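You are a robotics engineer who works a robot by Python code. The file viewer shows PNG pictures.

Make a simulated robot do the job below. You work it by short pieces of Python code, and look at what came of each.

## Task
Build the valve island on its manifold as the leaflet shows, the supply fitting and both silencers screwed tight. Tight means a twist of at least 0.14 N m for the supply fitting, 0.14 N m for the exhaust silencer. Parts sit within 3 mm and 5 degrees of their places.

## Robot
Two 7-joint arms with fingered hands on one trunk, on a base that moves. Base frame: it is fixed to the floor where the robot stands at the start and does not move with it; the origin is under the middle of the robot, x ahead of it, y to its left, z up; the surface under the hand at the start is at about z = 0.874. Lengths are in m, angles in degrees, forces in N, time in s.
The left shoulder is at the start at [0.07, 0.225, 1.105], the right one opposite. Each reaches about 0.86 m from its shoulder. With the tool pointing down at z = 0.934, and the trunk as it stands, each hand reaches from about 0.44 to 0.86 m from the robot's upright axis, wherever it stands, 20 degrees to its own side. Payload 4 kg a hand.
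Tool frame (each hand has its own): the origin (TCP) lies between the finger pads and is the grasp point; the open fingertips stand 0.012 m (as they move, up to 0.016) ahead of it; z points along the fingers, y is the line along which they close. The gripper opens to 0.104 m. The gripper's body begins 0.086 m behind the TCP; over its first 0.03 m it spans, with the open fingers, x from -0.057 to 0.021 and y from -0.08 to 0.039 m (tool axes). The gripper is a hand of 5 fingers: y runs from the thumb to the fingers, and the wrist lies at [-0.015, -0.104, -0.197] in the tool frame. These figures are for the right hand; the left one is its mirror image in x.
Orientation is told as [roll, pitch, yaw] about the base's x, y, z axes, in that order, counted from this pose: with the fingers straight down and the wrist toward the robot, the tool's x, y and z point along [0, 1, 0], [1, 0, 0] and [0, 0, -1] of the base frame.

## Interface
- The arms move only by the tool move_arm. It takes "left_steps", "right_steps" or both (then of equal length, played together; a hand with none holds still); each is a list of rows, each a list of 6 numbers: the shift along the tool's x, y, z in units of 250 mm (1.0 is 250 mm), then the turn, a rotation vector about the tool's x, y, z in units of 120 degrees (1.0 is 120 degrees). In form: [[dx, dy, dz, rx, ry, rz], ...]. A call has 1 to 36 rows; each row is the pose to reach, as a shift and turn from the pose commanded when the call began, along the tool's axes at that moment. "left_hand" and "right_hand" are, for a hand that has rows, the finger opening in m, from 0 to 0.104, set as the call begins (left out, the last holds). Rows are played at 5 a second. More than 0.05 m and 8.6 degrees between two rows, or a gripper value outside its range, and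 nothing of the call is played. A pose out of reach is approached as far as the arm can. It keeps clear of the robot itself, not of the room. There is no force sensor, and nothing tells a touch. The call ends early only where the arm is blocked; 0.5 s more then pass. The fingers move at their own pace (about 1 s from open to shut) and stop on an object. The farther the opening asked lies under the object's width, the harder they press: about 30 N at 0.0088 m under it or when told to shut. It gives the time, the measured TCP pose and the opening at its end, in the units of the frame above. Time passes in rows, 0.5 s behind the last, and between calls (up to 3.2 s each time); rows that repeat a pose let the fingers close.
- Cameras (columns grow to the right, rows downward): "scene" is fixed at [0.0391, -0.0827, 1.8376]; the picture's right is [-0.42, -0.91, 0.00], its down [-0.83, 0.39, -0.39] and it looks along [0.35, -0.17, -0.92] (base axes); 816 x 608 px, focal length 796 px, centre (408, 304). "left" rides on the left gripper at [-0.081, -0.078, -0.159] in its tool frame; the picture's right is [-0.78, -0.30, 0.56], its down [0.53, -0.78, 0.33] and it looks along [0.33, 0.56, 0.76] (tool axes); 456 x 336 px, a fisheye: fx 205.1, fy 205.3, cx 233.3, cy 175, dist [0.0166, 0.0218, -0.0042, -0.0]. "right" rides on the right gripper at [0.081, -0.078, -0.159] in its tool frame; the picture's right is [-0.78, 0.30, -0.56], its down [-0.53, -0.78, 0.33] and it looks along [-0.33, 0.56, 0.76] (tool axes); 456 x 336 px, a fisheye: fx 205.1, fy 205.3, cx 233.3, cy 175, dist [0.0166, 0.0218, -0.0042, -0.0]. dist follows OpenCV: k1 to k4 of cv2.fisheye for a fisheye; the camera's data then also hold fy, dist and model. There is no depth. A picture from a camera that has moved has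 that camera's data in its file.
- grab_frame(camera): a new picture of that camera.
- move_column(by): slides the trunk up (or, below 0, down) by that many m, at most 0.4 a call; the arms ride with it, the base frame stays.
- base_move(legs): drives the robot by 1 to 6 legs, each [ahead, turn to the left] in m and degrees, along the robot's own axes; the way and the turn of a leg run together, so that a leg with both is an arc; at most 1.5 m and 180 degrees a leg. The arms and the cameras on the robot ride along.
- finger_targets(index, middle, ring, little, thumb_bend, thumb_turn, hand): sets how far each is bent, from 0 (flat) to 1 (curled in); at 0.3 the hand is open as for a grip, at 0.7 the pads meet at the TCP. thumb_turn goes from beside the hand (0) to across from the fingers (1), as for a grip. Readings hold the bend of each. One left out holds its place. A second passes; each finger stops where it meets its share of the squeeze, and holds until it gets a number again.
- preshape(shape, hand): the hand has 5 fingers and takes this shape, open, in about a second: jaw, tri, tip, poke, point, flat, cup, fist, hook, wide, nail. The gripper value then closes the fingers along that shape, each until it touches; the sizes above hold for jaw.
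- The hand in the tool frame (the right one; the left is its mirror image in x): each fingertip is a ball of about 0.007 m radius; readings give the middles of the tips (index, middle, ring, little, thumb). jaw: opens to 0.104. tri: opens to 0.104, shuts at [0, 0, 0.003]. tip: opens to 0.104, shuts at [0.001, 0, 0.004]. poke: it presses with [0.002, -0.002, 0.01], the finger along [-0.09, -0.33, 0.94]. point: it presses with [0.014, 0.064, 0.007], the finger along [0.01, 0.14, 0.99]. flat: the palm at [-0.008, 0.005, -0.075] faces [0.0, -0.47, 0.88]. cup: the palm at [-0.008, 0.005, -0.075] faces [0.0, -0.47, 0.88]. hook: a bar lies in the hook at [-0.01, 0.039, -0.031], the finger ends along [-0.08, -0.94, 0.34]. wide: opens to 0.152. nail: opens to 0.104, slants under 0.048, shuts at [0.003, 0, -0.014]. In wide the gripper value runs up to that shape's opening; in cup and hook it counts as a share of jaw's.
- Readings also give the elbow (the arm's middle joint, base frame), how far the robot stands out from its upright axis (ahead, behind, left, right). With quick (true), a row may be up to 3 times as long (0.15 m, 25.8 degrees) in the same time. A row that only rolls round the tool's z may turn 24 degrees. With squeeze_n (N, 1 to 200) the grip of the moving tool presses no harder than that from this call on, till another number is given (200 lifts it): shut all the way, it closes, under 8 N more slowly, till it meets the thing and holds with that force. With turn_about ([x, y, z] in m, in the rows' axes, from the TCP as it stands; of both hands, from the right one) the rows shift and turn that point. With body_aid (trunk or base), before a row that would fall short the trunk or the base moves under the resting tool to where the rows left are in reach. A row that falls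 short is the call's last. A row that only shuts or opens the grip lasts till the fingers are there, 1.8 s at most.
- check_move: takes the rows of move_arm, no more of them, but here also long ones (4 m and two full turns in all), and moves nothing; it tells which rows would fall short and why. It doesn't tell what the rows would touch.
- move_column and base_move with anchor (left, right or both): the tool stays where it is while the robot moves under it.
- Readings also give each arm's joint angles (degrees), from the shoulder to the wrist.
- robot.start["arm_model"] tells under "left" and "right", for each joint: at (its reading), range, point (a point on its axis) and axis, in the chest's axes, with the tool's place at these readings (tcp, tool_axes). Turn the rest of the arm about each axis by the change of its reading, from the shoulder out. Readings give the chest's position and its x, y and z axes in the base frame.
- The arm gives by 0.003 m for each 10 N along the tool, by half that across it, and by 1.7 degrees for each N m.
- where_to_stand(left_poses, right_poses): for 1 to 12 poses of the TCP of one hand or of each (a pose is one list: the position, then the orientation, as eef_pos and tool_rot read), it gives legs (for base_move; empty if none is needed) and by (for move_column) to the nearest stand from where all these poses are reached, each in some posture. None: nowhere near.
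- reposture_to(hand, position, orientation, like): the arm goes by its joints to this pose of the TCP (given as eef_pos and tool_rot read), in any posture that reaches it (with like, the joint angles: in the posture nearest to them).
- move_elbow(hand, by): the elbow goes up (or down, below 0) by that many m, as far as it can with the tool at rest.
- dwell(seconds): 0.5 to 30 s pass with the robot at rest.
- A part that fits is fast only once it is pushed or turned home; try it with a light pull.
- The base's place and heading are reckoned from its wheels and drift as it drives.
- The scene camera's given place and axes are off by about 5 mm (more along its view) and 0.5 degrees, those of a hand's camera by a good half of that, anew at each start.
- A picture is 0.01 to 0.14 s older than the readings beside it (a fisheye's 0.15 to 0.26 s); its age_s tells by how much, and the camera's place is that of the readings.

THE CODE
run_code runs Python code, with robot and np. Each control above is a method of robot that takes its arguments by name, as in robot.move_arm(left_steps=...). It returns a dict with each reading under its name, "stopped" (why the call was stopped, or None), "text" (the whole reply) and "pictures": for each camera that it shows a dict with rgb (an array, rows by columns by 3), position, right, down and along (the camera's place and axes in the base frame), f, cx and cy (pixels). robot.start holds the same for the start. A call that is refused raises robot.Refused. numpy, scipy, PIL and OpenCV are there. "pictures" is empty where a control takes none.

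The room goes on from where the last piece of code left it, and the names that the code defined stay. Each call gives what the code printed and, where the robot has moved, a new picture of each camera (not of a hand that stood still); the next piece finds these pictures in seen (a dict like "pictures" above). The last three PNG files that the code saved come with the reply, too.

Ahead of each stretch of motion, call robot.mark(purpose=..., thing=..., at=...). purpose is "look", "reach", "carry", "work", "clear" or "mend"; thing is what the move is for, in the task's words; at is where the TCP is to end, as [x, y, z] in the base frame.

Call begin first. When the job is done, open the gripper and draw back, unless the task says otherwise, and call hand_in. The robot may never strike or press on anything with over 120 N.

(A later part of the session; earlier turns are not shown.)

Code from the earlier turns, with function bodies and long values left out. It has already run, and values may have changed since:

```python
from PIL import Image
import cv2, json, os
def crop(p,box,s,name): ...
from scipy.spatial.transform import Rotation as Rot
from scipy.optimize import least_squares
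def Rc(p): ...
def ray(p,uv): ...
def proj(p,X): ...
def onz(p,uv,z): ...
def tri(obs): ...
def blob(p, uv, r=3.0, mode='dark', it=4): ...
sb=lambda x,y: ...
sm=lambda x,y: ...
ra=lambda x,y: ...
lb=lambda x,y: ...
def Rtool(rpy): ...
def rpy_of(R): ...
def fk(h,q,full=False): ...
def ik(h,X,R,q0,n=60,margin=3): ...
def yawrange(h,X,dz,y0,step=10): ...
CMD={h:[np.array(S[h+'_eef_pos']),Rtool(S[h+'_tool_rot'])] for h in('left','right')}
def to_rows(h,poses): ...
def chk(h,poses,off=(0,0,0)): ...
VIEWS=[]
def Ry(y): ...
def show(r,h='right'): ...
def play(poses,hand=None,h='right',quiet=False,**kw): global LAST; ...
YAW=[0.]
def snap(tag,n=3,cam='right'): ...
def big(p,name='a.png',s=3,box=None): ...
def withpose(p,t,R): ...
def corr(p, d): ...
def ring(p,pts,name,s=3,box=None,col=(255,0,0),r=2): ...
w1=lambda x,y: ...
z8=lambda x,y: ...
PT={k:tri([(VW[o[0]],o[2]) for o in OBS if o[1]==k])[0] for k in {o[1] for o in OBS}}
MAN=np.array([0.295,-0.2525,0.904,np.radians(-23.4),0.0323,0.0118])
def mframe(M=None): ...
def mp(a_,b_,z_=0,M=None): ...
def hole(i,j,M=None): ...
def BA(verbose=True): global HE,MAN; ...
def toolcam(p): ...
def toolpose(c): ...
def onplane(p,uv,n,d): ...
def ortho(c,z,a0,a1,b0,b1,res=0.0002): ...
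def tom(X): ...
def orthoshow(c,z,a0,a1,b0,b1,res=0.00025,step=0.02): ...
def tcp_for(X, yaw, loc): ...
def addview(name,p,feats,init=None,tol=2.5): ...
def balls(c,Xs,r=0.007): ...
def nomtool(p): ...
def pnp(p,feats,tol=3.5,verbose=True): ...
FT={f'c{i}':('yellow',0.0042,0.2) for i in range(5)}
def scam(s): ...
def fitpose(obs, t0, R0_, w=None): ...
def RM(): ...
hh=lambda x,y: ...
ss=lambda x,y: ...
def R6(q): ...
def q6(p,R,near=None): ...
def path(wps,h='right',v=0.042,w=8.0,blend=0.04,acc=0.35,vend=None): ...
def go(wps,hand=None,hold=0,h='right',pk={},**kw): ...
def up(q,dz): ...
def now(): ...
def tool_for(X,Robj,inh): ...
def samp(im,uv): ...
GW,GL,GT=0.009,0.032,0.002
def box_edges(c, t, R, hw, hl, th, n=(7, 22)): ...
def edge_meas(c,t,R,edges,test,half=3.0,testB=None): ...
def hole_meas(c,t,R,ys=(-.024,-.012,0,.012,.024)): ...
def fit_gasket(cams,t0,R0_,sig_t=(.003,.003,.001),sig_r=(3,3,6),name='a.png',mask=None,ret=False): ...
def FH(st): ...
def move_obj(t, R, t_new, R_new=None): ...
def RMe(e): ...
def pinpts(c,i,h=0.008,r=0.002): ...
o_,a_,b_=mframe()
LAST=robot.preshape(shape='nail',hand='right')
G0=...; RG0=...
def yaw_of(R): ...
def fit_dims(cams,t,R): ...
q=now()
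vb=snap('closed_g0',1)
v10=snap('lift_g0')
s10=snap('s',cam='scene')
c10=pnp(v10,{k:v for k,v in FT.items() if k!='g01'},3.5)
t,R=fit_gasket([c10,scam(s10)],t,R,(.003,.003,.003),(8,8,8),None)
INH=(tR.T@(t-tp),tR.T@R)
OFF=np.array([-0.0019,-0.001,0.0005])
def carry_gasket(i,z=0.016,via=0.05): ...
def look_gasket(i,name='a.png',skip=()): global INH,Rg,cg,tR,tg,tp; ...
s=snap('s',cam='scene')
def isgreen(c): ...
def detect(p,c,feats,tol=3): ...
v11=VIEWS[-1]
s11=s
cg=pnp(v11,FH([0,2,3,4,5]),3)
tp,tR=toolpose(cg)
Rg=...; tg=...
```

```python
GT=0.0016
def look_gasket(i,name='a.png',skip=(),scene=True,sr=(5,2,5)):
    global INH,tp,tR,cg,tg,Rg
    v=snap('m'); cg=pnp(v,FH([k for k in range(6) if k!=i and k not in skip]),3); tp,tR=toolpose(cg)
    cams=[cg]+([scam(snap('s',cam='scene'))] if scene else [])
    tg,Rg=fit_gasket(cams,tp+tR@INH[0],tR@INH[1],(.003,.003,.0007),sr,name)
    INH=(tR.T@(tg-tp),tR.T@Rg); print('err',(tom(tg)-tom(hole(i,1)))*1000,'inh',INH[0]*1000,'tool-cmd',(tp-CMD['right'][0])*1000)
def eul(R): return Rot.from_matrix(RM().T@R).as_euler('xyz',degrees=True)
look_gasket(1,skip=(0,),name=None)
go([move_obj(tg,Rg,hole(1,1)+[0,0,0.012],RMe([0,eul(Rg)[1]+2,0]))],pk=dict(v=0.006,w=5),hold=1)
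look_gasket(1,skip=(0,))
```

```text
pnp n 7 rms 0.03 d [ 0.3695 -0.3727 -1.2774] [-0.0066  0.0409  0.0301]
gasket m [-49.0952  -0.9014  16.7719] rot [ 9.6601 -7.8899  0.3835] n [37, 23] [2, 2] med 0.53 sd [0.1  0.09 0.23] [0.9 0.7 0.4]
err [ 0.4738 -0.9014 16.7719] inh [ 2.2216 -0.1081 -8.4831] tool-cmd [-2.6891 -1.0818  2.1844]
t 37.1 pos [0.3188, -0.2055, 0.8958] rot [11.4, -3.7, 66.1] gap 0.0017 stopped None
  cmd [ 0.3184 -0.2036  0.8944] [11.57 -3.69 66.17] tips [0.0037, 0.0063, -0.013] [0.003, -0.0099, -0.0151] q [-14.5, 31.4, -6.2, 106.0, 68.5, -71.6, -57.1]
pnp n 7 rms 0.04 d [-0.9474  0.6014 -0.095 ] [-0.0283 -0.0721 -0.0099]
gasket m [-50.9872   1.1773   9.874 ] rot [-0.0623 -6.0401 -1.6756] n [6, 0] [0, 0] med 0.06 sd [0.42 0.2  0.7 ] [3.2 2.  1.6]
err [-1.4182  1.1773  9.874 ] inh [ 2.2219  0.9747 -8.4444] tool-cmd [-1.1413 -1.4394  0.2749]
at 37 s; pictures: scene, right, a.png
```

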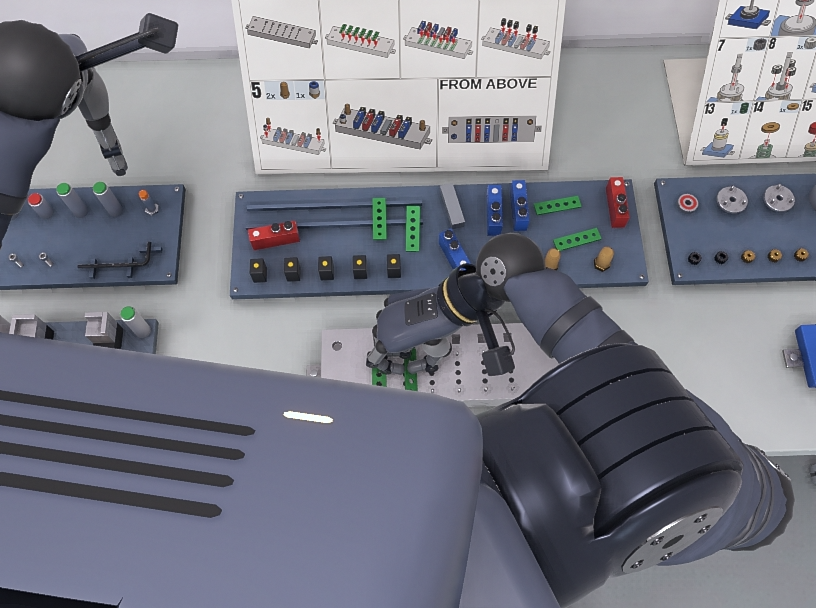

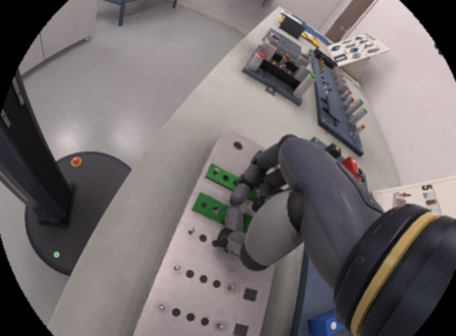

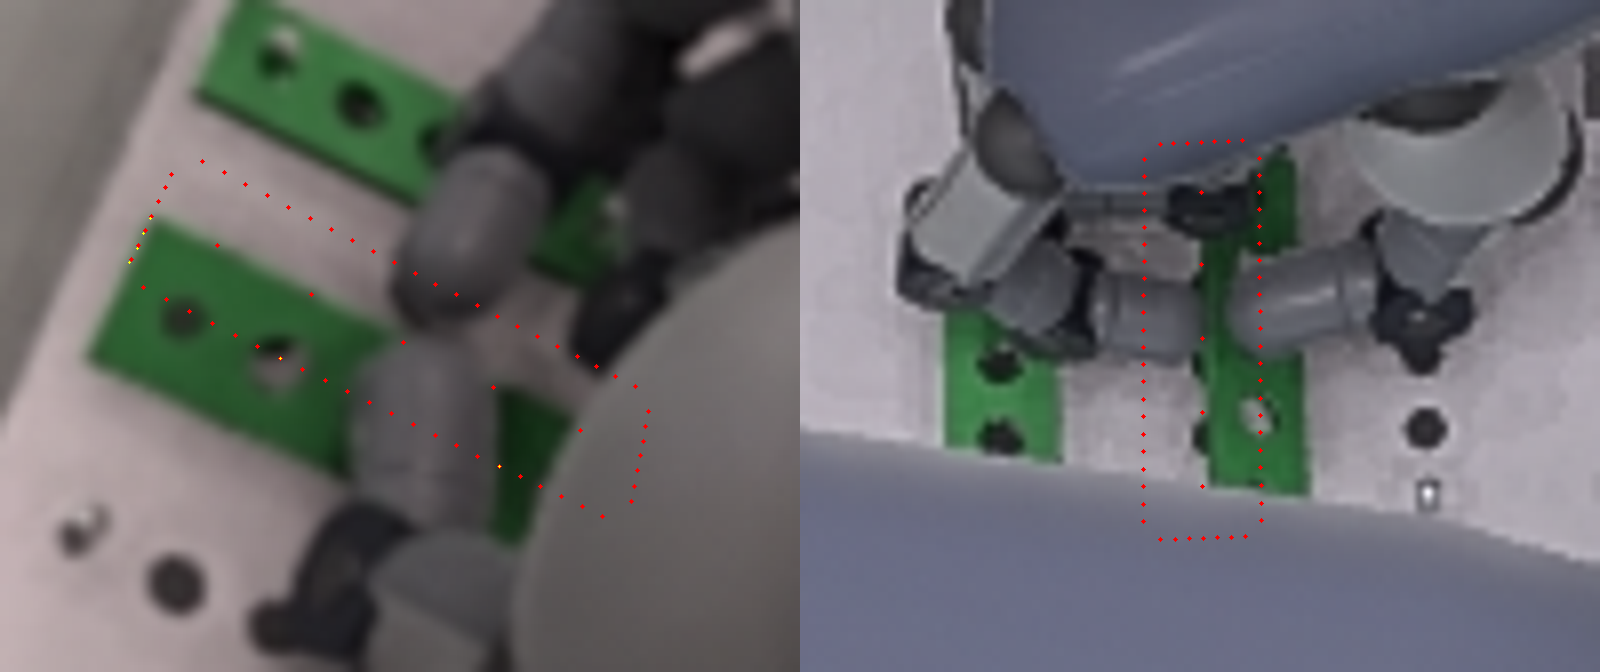

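```python
q=now(); robot.mark(purpose='mend',thing='gasket',at=list(map(float,q[:3]+[0,0,0.02])))
go([up(q,0.010)],pk=dict(v=0.006))
go([(q[0]+0.008*a_[0],q[1]+0.008*a_[1],q[2]+0.02,66.6)],hand=0.028,hold=2)
v12=snap('mend'); s12=snap('s',cam='scene'); c12=pnp(v12,FH([3,4,5,2]),3)
tg,Rg=fit_gasket([c12,scam(s12)],hole(1,1)+0.009*a_+[0,0,0.005],RMe([0,20,0]),(.003,.003,.003),(6,15,6),'a.png')
big(v12,'b.png',9,(160,150,290,280))
```

```text
t 38.4 pos [0.3198, -0.2055, 0.9029] rot [11.4, -3.7, 66.2] gap 0.0002 stopped None
  cmd [ 0.3184 -0.2036  0.9044] [11.57 -3.69 66.17] tips [0.0034, 0.0038, -0.0141] [0.0027, -0.0074, -0.0167] q [-14.6, 31.9, -5.9, 107.5, 68.7, -72.2, -55.8]
t 39.7 pos [0.316, -0.2122, 0.913] rot [0.1, 0.1, 66.4] gap 0.0258 stopped None
  cmd [ 0.3152 -0.2109  0.9144] [ 0.   0.  66.6] tips [0.0024, 0.021, -0.0131] [0.0016, -0.0217, -0.0148] q [-20.8, 32.0, -4.7, 117.2, 57.0, -67.2, -54.6]
pnp n 8 rms 0.05 d [-0.8242  1.8796  0.2599] [-0.0592 -0.0715  0.0001]
gasket m [-42.2909   1.2196   6.574 ] rot [ 1.547  26.9387  0.546 ] n [50, 28] [3, 2] med 0.78 sd [0.13 0.13 0.28] [0.5 2.  0.2]
at 40 s; pictures: scene, right, a.png, b.png
```

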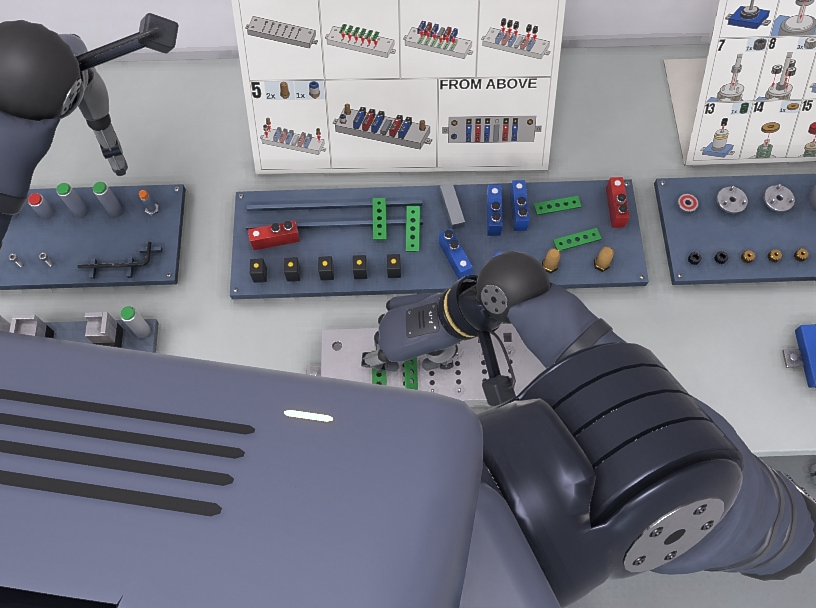

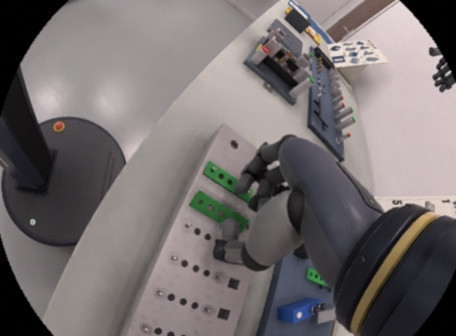

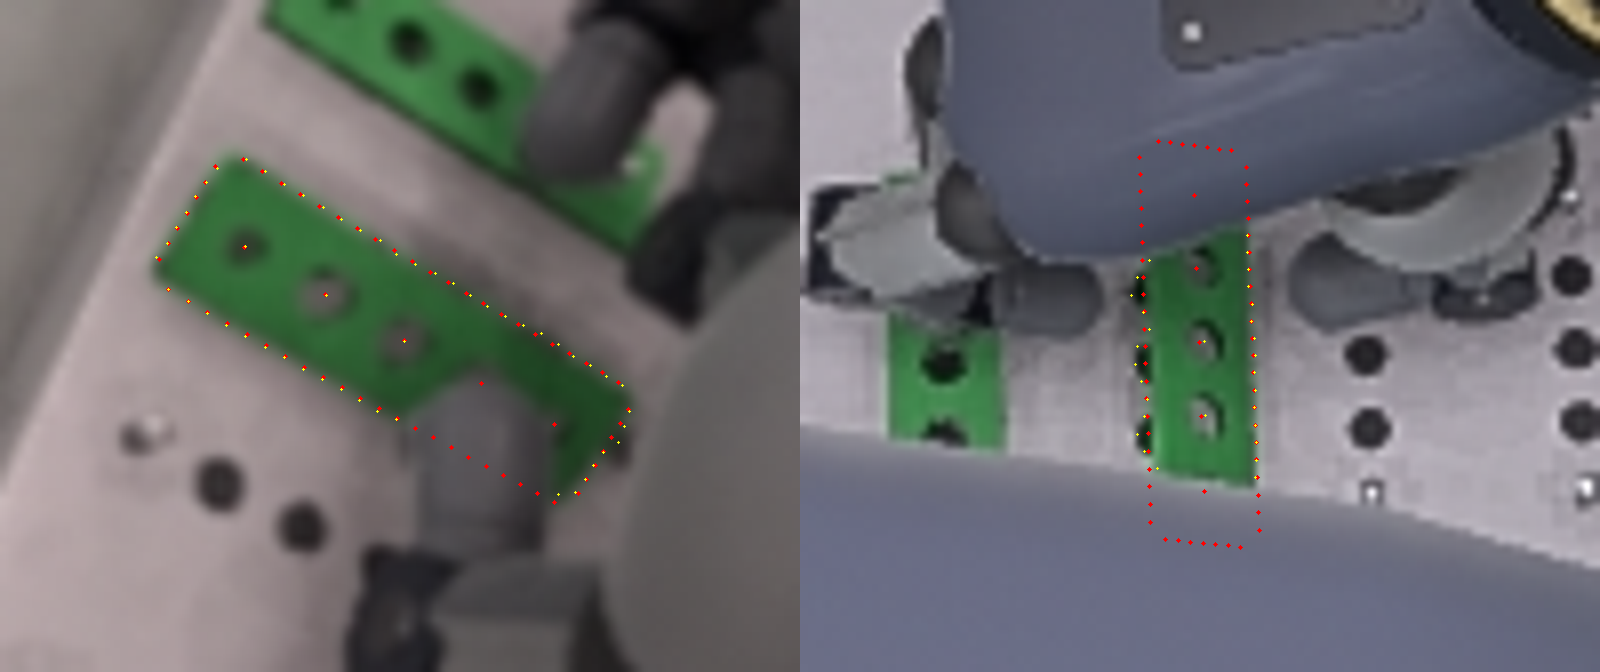

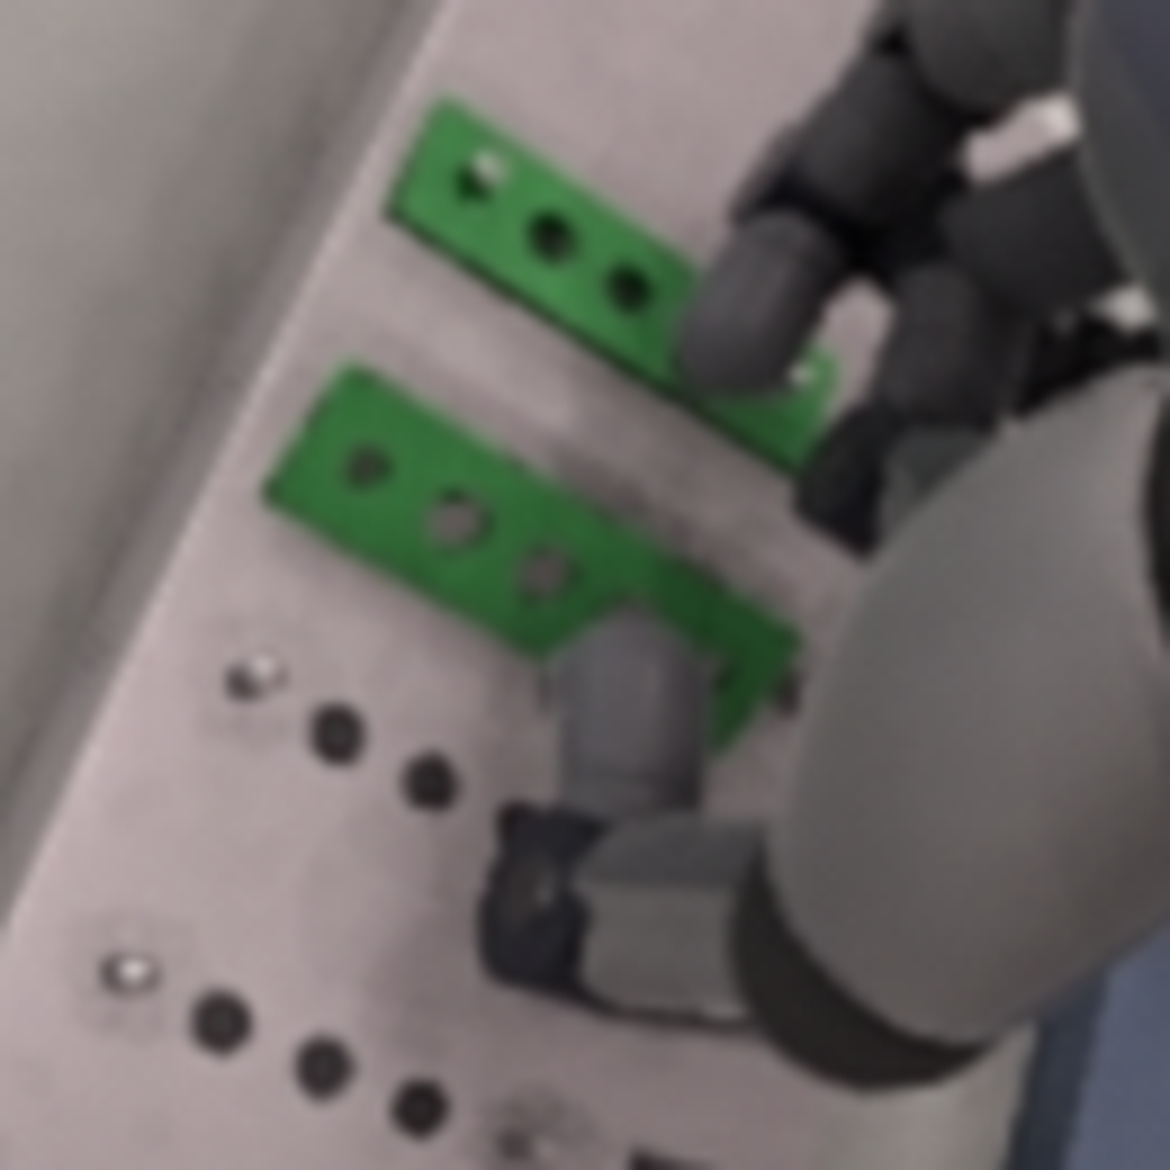

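```python
tp,tR=toolpose(c12); print('tool-cmd',(tp-CMD['right'][0])*1000)
T_=np.array(LAST['right_fingertips']); print('tips m',tom(tp+T_[[0,4]]@tR.T)*1000)
off=tp-CMD['right'][0]; off[2]=0.0003
yw=np.degrees(MAN[3])+90; IDX=T_[0]
def q_for(X,loc,yaw,off=np.zeros(3)): return np.r_[tcp_for(X,yaw,loc)-off,yaw,0,0]
a1=-1.5*MAN[4]
qa=q_for(mp(a1-0.0125,0.001,0.0103),IDX,yw,off); qb=q_for(mp(a1-0.0005,0.001,0.0098),IDX,yw,off); qc=q_for(mp(a1-0.0065,0.001,0.0115),IDX,yw,off)
robot.mark(purpose='mend',thing='gasket',at=list(map(float,qb[:3])))
go([qa],pk=dict(v=0.012)); go([qb,qc],pk=dict(v=0.004,blend=0.0003),hold=1)
v13=snap('mend'); s13=snap('s',cam='scene'); c13=pnp(v13,FH([3,4,5,2]),3)
tg,Rg=fit_gasket([c13,scam(s13)],hole(1,1)+0.014*a_+[0,0.001,0.002],RMe([0,0,0]),(.003,.003,.002),(3,5,8),'a.png')
big(v13,'b.png',9,(160,150,290,280))
```

```text
tool-cmd [-1.4155 -1.5927 -0.5997]
tips m [[-63.3396  -0.8425  33.2778]
 [-20.6434  -0.1317  35.1073]]
t 40.8 pos [0.3166, -0.2123, 0.89] rot [0.1, 0.1, 66.4] gap 0.0258 stopped None
  cmd [ 0.3165 -0.2128  0.8905] [ 0.    0.   66.64] tips [0.0024, 0.021, -0.0131] [0.0016, -0.0217, -0.0148] q [-20.4, 31.2, -6.0, 112.8, 57.2, -64.5, -57.8]
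t 42.5 pos [0.314, -0.2181, 0.8914] rot [0.1, 0.1, 66.4] gap 0.0258 stopped None
  cmd [ 0.3141 -0.2183  0.8917] [ 0.    0.   66.64] tips [0.0024, 0.021, -0.0131] [0.0017, -0.0222, -0.0146] q [-21.0, 31.9, -5.4, 113.1, 58.0, -64.3, -58.1]
pnp n 6 rms 0.1 d [-0.7755  2.1892 -0.4164] [-0.0443 -0.0342  0.0083]
gasket m [-38.285    0.2032   1.5315] rot [-3.5589 10.0227  1.1901] n [55, 23] [5, 2] med 0.9 sd [0.08 0.13 0.19] [0.5 1.7 0.2]
at 43 s; pictures: scene, right, a.png, b.png
```

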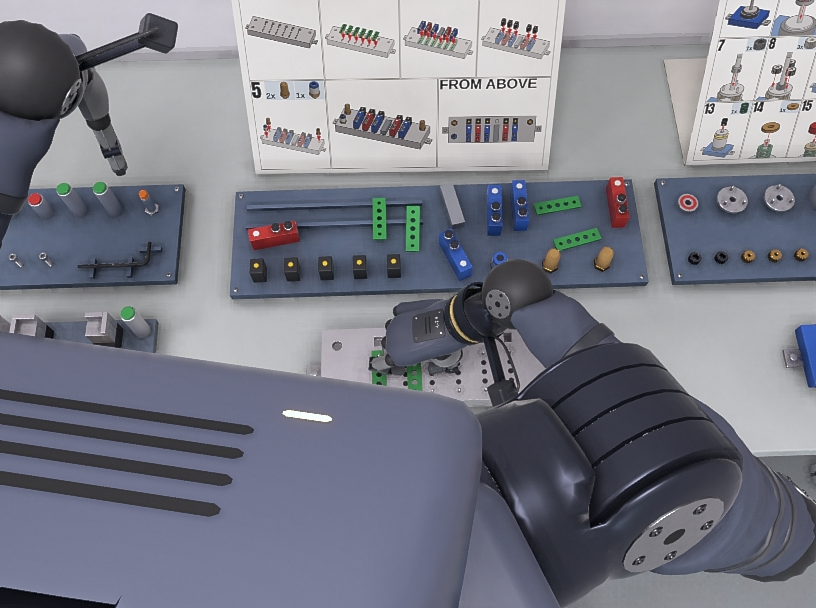

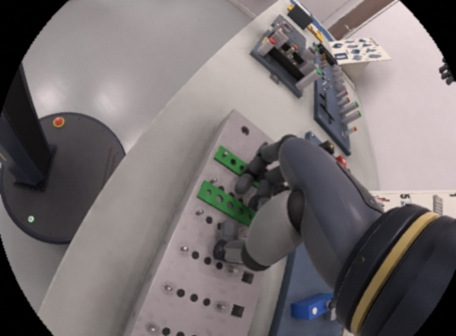

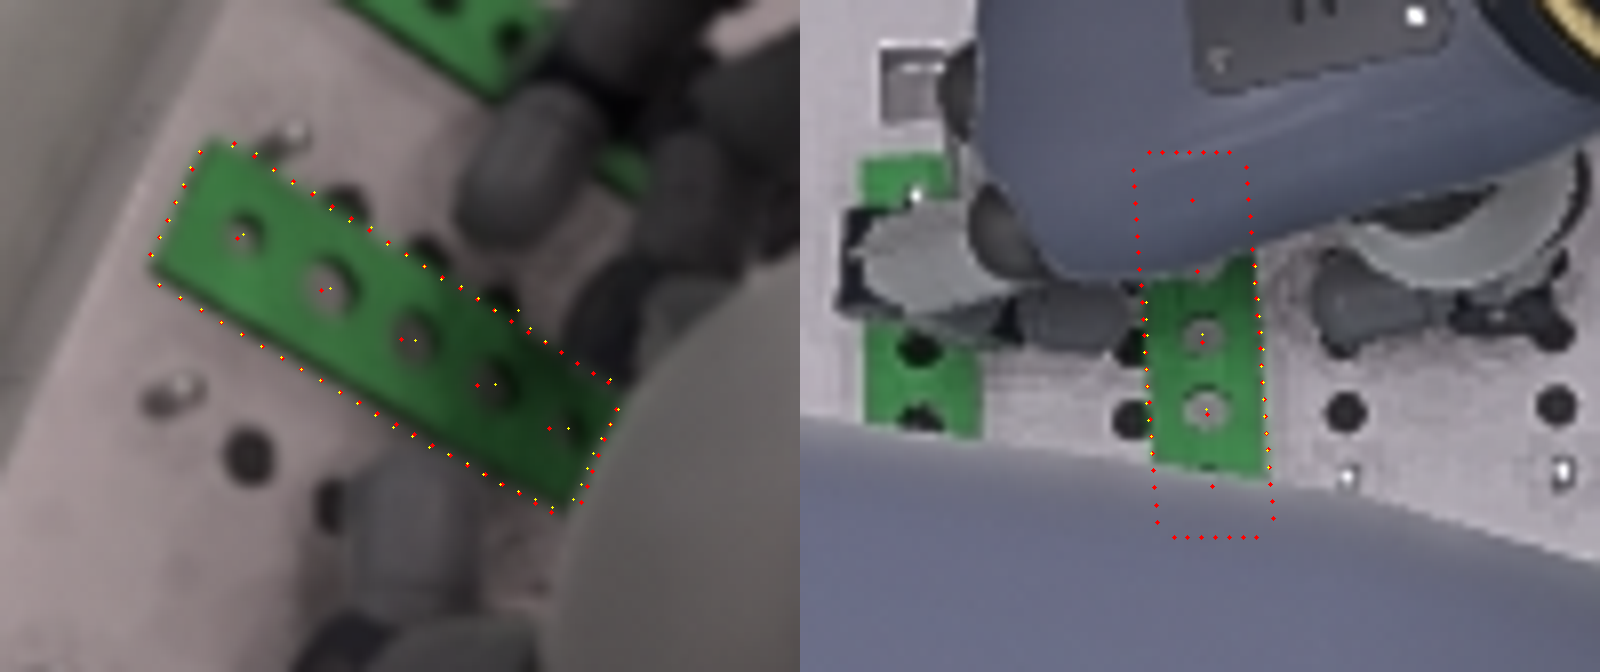

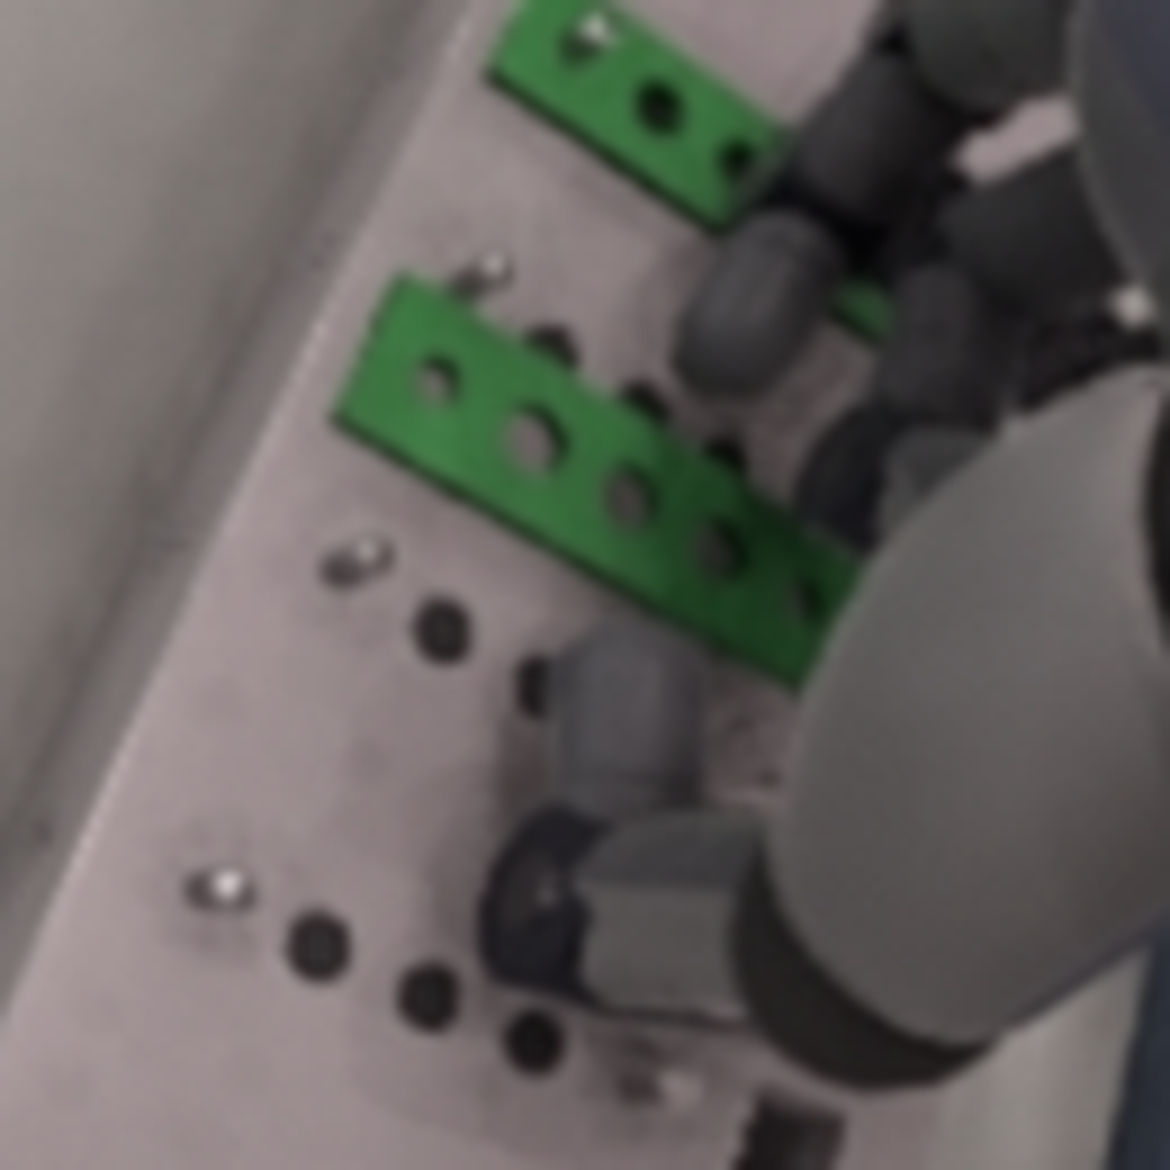

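```python
def nohand(B,u): return not(u[1]>185 and u[0]>241+max(0,228-u[1])*0.8)
GT=0.0018
tg,Rg=fit_gasket([c13,scam(s13)],hole(1,1)+0.0113*a_+[0,0,0.002],RMe([0,0,1]),(.003,.003,.0003),(.2,.2,8),None,mask=nohand)
tp,tR=toolpose(c13); off=tp-CMD['right'][0]; print(off*1000); off[2]=0
yw=yaw_of(Rg)+90
NAILC=np.array([0.002,0.0,-0.0065])  # middle between the nails, at their underside
qa=q_for([tg[0],tg[1],MAN[2]+0.003],NAILC,yw,off); qb=up(qa,-0.0045)
go([qa,qb],pk=dict(v=0.005,blend=0.001))
r=play([tuple(CMD['right'])],hand=0.0,squeeze_n=5)
vb=snap('closed',1); big(vb,'b.png',9,(160,150,290,280))
```

```text
gasket m [-38.1494   0.8135   2.0632] rot [0.0934 7.7305 0.3723] n [45, 22] [5, 2] med 0.67 sd [0.07 0.13 0.15] [0.2 1.4 0.2]
[-1.1838 -2.0642 -0.1814]
t 43.5 pos [0.3154, -0.215, 0.8865] rot [0.1, 0.0, 66.9] gap 0.0258 stopped None
  cmd [ 0.3146 -0.2148  0.8856] [ 0.  0. 67.] tips [0.0024, 0.021, -0.0131] [0.0021, -0.0227, -0.0148] q [-20.5, 31.5, -6.4, 112.0, 57.8, -63.9, -58.8]
t 45.0 pos [0.3152, -0.2151, 0.8866] rot [0.1, 0.0, 66.9] gap 0.0112 stopped None
  cmd [ 0.3146 -0.2148  0.8856] [ 0.  0. 67.] tips [0.0034, 0.0119, -0.0131] [0.0027, -0.0157, -0.0147] q [-20.5, 31.5, -6.3, 112.0, 57.8, -63.9, -58.8]
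at 45 s; pictures: scene, right, b.png
```

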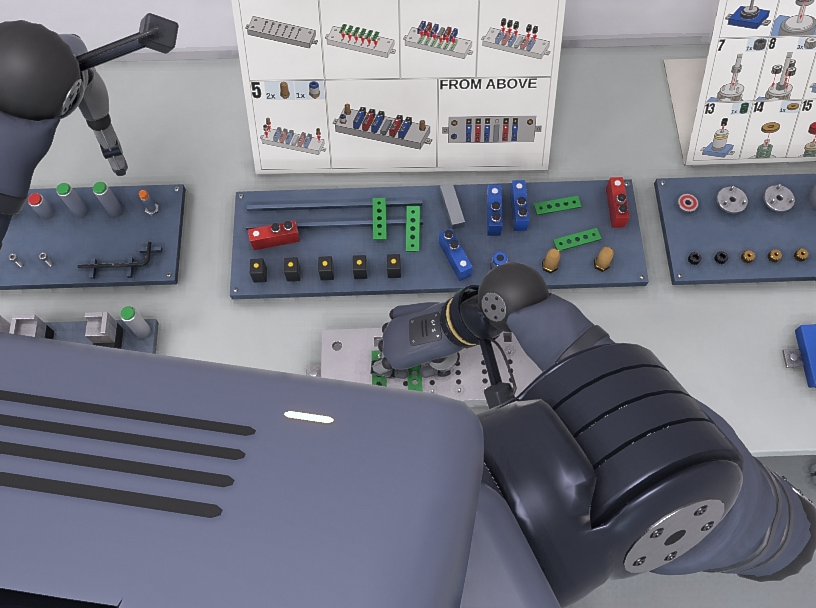

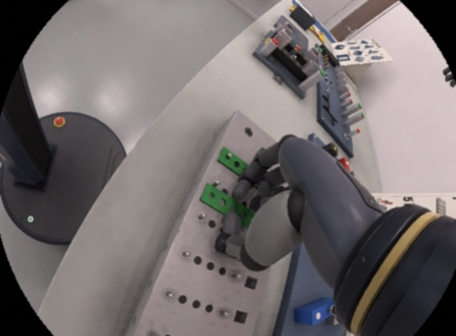

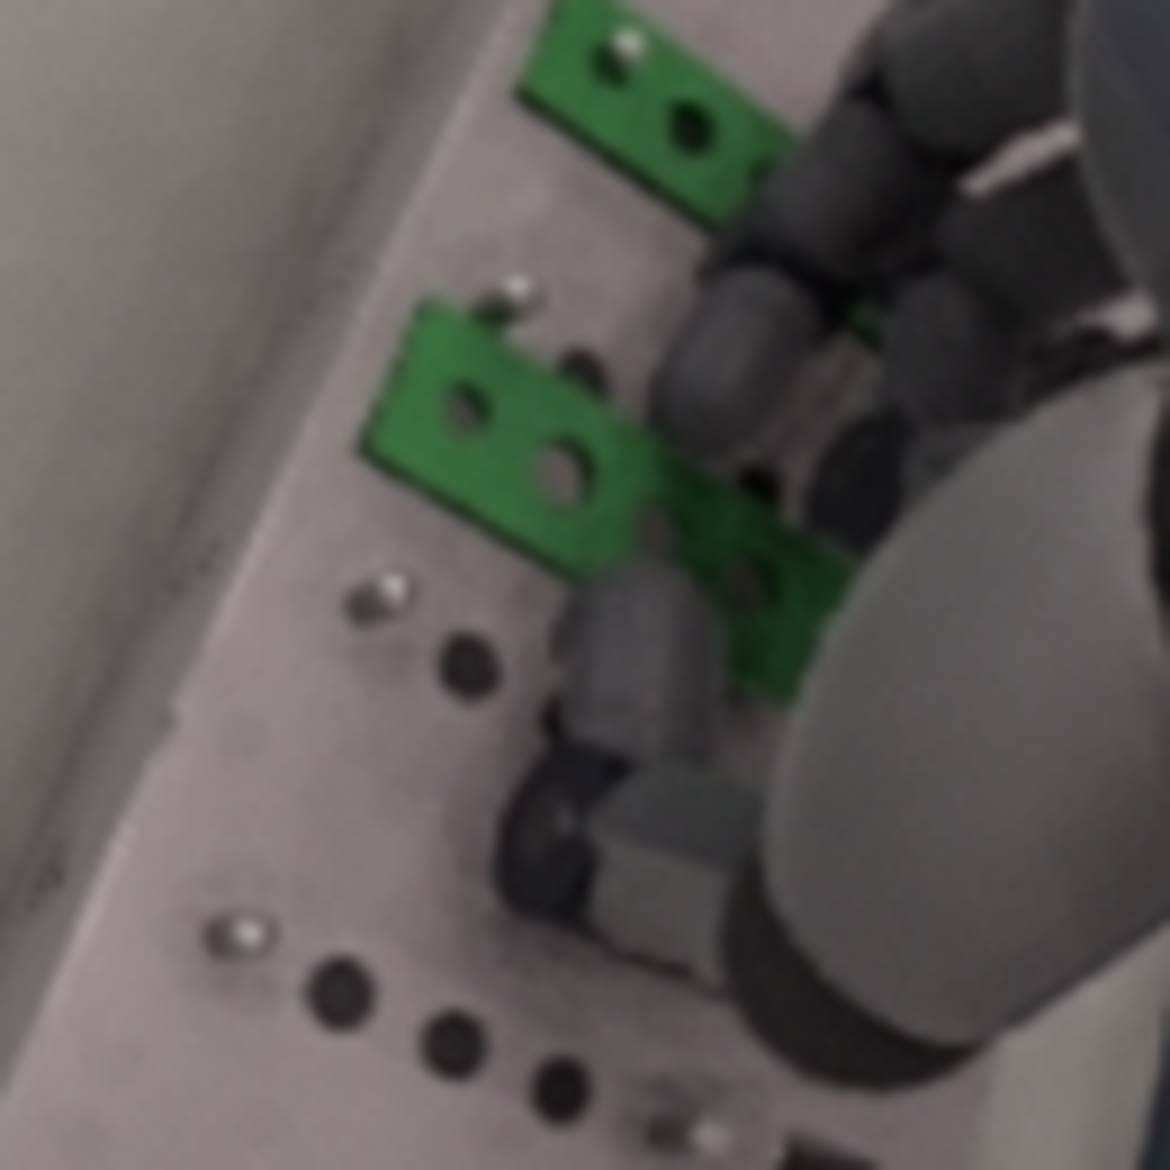

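```python
cb=pnp(vb,FH([3,4,5,2]),3); tp,tR=toolpose(cb); print((tp-CMD['right'][0])*1000)
tg,Rg=fit_gasket([cb],tg,RMe([0,0,0.4]),(.003,.003,.0003),(.2,.2,8),None,mask=nohand); INH=(tR.T@(tg-tp),tR.T@Rg); print(INH[0]*1000)
q=now(); d=hole(1,1)-tg; d[2]=0
q1=up(q,0.0125); q2=q1.copy(); q2[:3]+=d; q2[3]-=eul(Rg)[2]
robot.mark(purpose='carry',thing='gasket',at=list(map(float,q2[:3]-[0,0,0.009])))
play([(x[:3],R6(x)) for x in(up(q,0.006),up(q,0.012),(q1+q2)/2+[0,0,0.0005,0,0,0],q2,q2)]); YAW[0]=q2[3]
def look_gasket(i,name='a.png',skip=(),scene=True,sr=(5,2,5),st=.0007):
    global INH,tp,tR,cg,tg,Rg
    v=snap('m'); cg=pnp(v,FH([k for k in range(6) if k!=i and k not in skip]),3); tp,tR=toolpose(cg)
    cams=[cg]+([scam(snap('s',cam='scene'))] if scene else [])
    tg,Rg=fit_gasket(cams,tp+tR@INH[0],tR@INH[1],(.003,.003,st),sr,name,mask=nohand)
    INH=(tR.T@(tg-tp),tR.T@Rg); print('err',(tom(tg)-tom(hole(i,1)))*1000,'inh',INH[0]*1000,'tool-cmd',(tp-CMD['right'][0])*1000)
look_gasket(1,skip=(0,))
```

```text
pnp n 7 rms 0.08 d [0.5842 0.6857 0.9865] [ 0.0021 -0.007  -0.053 ]
[-1.6425 -1.1633  0.0611]
gasket m [-34.9368  -0.9798   7.5517] rot [-0.0202  0.0105 -0.4083] n [31] [2] med 0.55 sd [0.51 0.3  0.92] [0.2 0.2 0.4]
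[  3.0269  -3.8885 -15.4838]
t 46.5 pos [0.3215, -0.2021, 0.8984] rot [0.1, 0.1, 67.3] gap 0.0107 stopped None
  cmd [ 0.3213 -0.2017  0.8981] [ 0.    0.   67.41] tips [0.0034, 0.0119, -0.0131] [0.0027, -0.0157, -0.0147] q [-18.6, 30.4, -7.3, 113.9, 55.7, -66.5, -56.2]
pnp n 7 rms 0.03 d [ 0.0611 -0.5934 -0.5358] [ 0.0262 -0.0187 -0.0101]
gasket m [-52.4187  -0.149   17.6773] rot [-0.3533 14.1765  0.5362] n [26, 21] [2, 2] med 0.89 sd [0.17 0.15 0.44] [1.5 3.3 0.5]
err [-2.8497 -0.149  17.6773] inh [  3.1766  -1.2194 -12.9894] tool-cmd [-1.5666 -0.9532  0.1838]
at 46 s; pictures: scene, right, a.png
```

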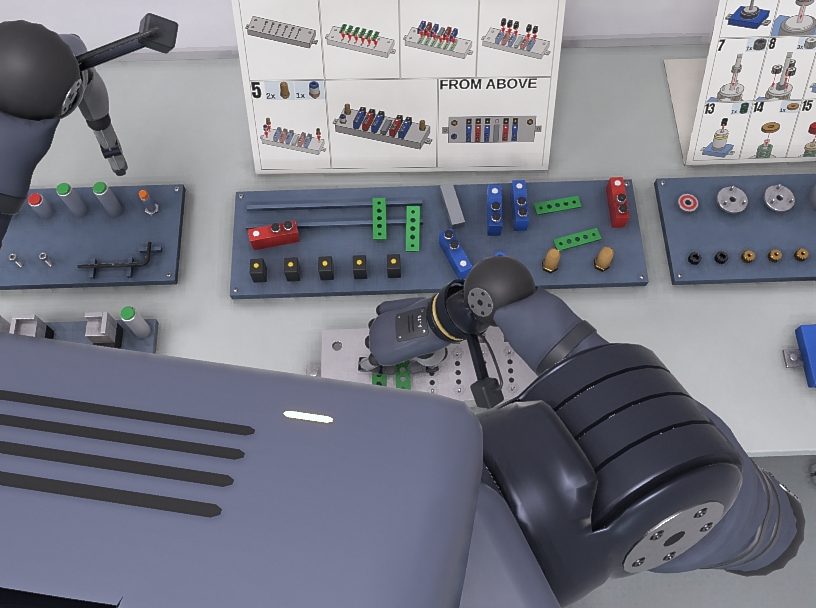

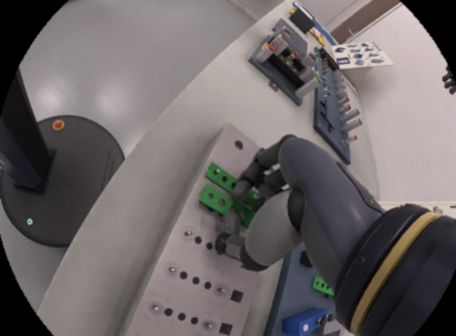

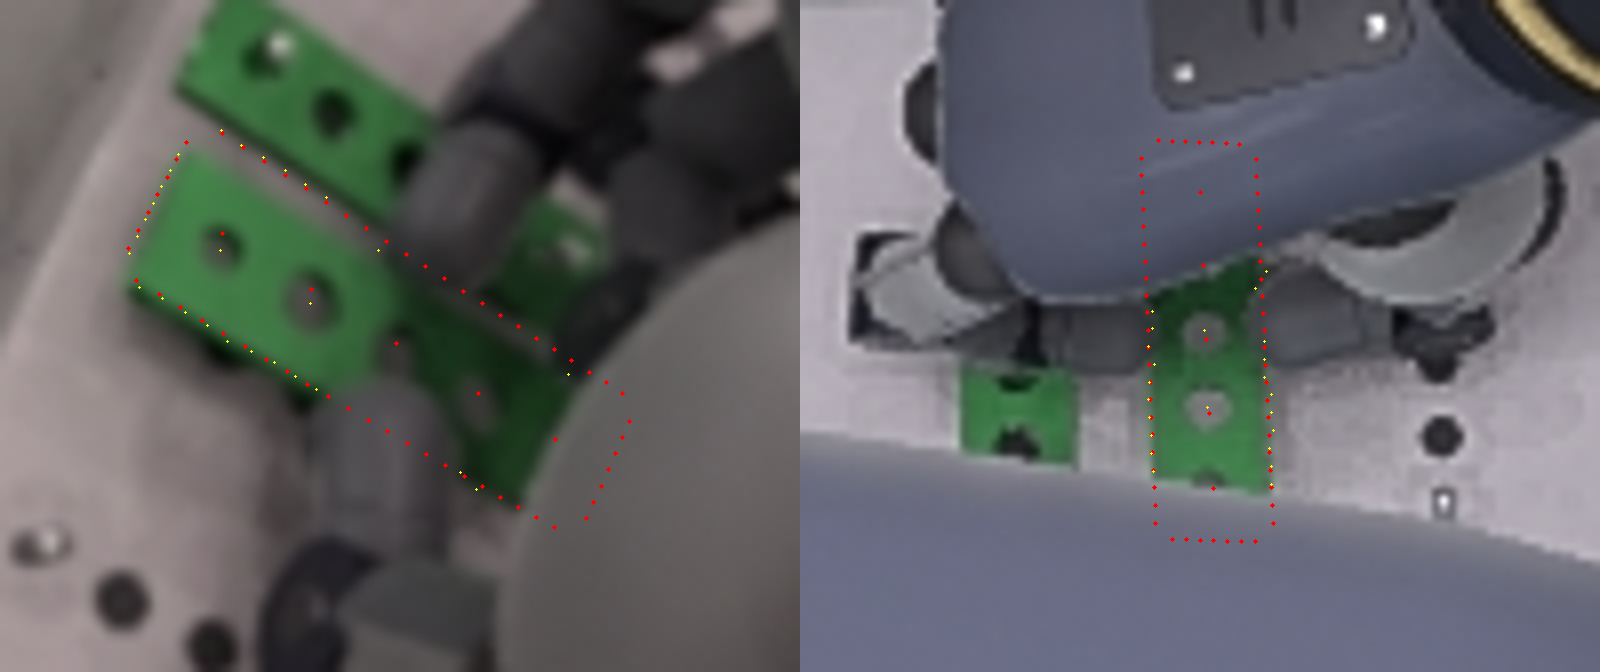

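```python
GT=0.002
def hole_meas(c,t,R,ys=(-.024,-.012,0,.012,.024)):
    im=c['rgb'].astype(float); g=(im[...,1]-0.5*(im[...,0]+im[...,2]))/(im.sum(2)+30); M=[]
    for y in ys:
        P=np.array([0,y,-GT/2]); X=t+R@P; u=proj(c,X); r=(0.0024 if abs(y)>0.02 else 0.003)*c['f']/np.linalg.norm(X-c['position'])+1.3
        q=dict(c); q['rgb']=np.repeat(g[...,None],3,2); u2=blob(q,u,r,'dark',6)
        an=np.linspace(0,6.28,20); rg=samp(im,u2+(r+0.3)*np.c_[np.cos(an),np.sin(an)])
        if isgreen(rg).all() and np.linalg.norm(u2-u)<4 and not isgreen(samp(im,u2[None]))[0]: M.append((P,u2))
    return M
def soft(r,k=1.5): return np.sign(r)*k*np.sqrt(np.log1p((r/k)**2))
def fit_gasket(cams,t0,R0_,sig_t=(.003,.003,.001),sig_r=(3,3,6),name='a.png',mask=nohand):
    t,R=t0.copy(),R0_.copy(); Rm=RM(); nc=len(cams)
    for it in range(5):
        Hh=[(c,hole_meas(c,t,R)) for c in cams]
        E=[(c,edge_meas(c,t,R,box_edges(c,t,R,GW,GL,GT),isgreen,3.0 if it<2 else 2.5,mask if c.get('model') else None) if (it>0 or len(Hh[0][1])<2) else []) for c in cams]
        def pose(x): return t0+Rm@x[:3],Rot.from_rotvec(Rm@x[3:6]).as_matrix()@R0_
        def f(x):
            tt,RR=pose(x); res=[x[:3]/sig_t,x[3:6]/np.radians(sig_r),x[6:]/0.3]
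            for k,(c,M) in enumerate(E):
                if M: res.append(soft((((proj(c,tt+np.array([m[0] for m in M])@RR.T)-np.array([m[2] for m in M]))*np.array([m[1] for m in M])).sum(1)+x[6+k])/0.4))
            for c,M in Hh:
                for P,u in M: res.append(soft((proj(c,tt+RR@P)-u)/0.25,4 if it<1 else 2))
            return np.concatenate(res)
        r=least_squares(f,np.zeros(6+nc) if it==0 else r.x,x_scale=[1e-3]*3+[1e-2]*3+[.3]*nc); t,R=pose(r.x)
    sd=np.sqrt(np.diag(np.linalg.inv(r.jac.T@r.jac)))
    print('gasket m',(tom(t)*1000).round(2),'rot',eul(R).round(1),'n',[len(M) for c,M in E],[len(M) for c,M in Hh],'med',np.median(np.abs(r.fun[6+nc:])).round(2),'dil',r.x[6:].round(2),'sd',(sd[:3]*1000).round(2),np.degrees(sd[3:6]).round(1))
    ims=[]
    for (c,M),(_,Mh) in zip(E,Hh):
        u=proj(c,t); box=(int(u[0]-50),int(u[1]-42),int(u[0]-50)+100,int(u[1]-42)+84); s=8
        im=np.array(Image.fromarray(c['rgb']).crop(box).resize((100*s,84*s),Image.BICUBIC))
        dot=lambda uv,col,r=1:cv2.circle(im,(int((uv[0]-box[0])*s),int((uv[1]-box[1])*s)),r,col,-1)
        for P,_,_ in box_edges(c,t,R,GW,GL,GT): dot(proj(c,t+R@P),(255,0,0),2)
        for y in(-.024,-.012,0,.012,.024): dot(proj(c,t+R@np.array([0,y,-GT/2])),(255,0,0),2)
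        for m in M: dot(m[2],(255,255,0))
        for m in Mh: dot(m[1],(255,255,0))
        ims.append(im)
    if name: Image.fromarray(np.hstack(ims)).save(name)
    return t,R
print('flat tests')
fit_gasket([c13,scam(s13)],hole(1,1)+0.0113*a_+[0,0,0.002],RM(),(.003,.003,.002),(5,5,8),None)
fit_gasket([c13],hole(1,1)+0.0113*a_+[0,0,0.002],RM(),(.003,.003,.0002),(.2,.2,8),None)
t_,R_=fit_gasket([cb],hole(1,1)+0.0113*a_+[0,0,0.002],RM(),(.003,.003,.0002),(.2,.2,8),None)
tp,tR=toolpose(cb); INH=(tR.T@(t_-tp),tR.T@R_); print(INH[0]*1000)
look_gasket(1,skip=(0,))
```

```text
flat tests
gasket m [-38.28   0.91   2.37] rot [-0.2  0.6  0.6] n [45, 22] [5, 2] med 0.33 dil [ 0.3  -0.08] sd [0.11 0.13 0.22] [0.6 2.5 0.3]
gasket m [-38.48   1.1    2.01] rot [-0.   0.   0.5] n [45] [5] med 0.36 dil [0.35] sd [0.12 0.13 0.2 ] [0.2 0.2 0.3]
gasket m [-38.06   1.     2.01] rot [-0.   0.   0.3] n [33] [2] med 0.38 dil [0.21] sd [0.16 0.14 0.2 ] [0.2 0.2 0.4]
[ 1.0363 -0.7676 -9.9493]
pnp n 7 rms 0.03 d [ 0.0621 -0.5948 -0.5389] [ 0.0257 -0.0198 -0.0106]
gasket m [-52.62   1.31  15.3 ] rot [ 3.9 -4.4 -1. ] n [31, 21] [2, 2] med 0.6 dil [-0.26 -0.07] sd [0.14 0.16 0.32] [1.2 1.6 0.7]
err [-3.049   1.3137 15.3028] inh [  1.707   -1.0357 -10.6148] tool-cmd [-1.5702 -0.9548  0.1851]
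at 46 s; pictures: a.png
```

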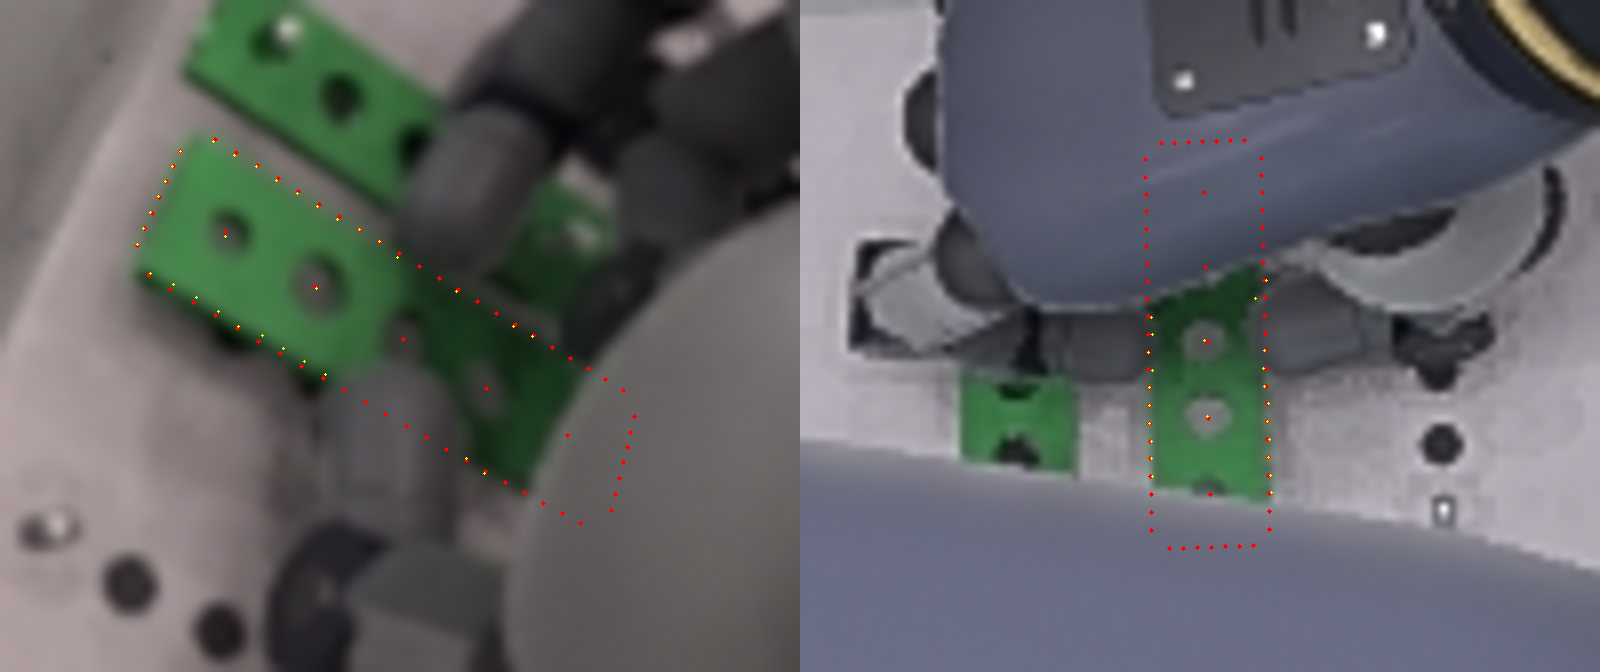

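```python
go([move_obj(tg,Rg,hole(1,1)+[0,0,0.0118])],pk=dict(v=0.008,acc=0.6))
look_gasket(1,skip=(0,))
```

```text
t 47.1 pos [0.3184, -0.2031, 0.8955] rot [0.1, 0.1, 67.3] gap 0.0107 stopped None
  cmd [ 0.3189 -0.204   0.8946] [ 0.    0.   67.41] tips [0.0034, 0.0119, -0.0131] [0.0027, -0.0157, -0.0147] q [-19.2, 30.6, -7.1, 113.6, 56.1, -65.9, -56.8]
pnp n 7 rms 0.04 d [ 1.213  -0.44    0.9501] [ 0.0721  0.0161 -0.0647]
gasket m [-50.8   -0.02  14.45] rot [ 2.5 -7.3 -0.6] n [35, 21] [2, 2] med 0.53 dil [-0.18 -0.06] sd [0.13 0.16 0.29] [1.2 1.5 0.6]
err [-1.2353 -0.0198 14.4512] inh [  2.1142  -1.4404 -12.0564] tool-cmd [-0.5557  0.411   1.3968]
at 47 s; pictures: scene, a.png
```

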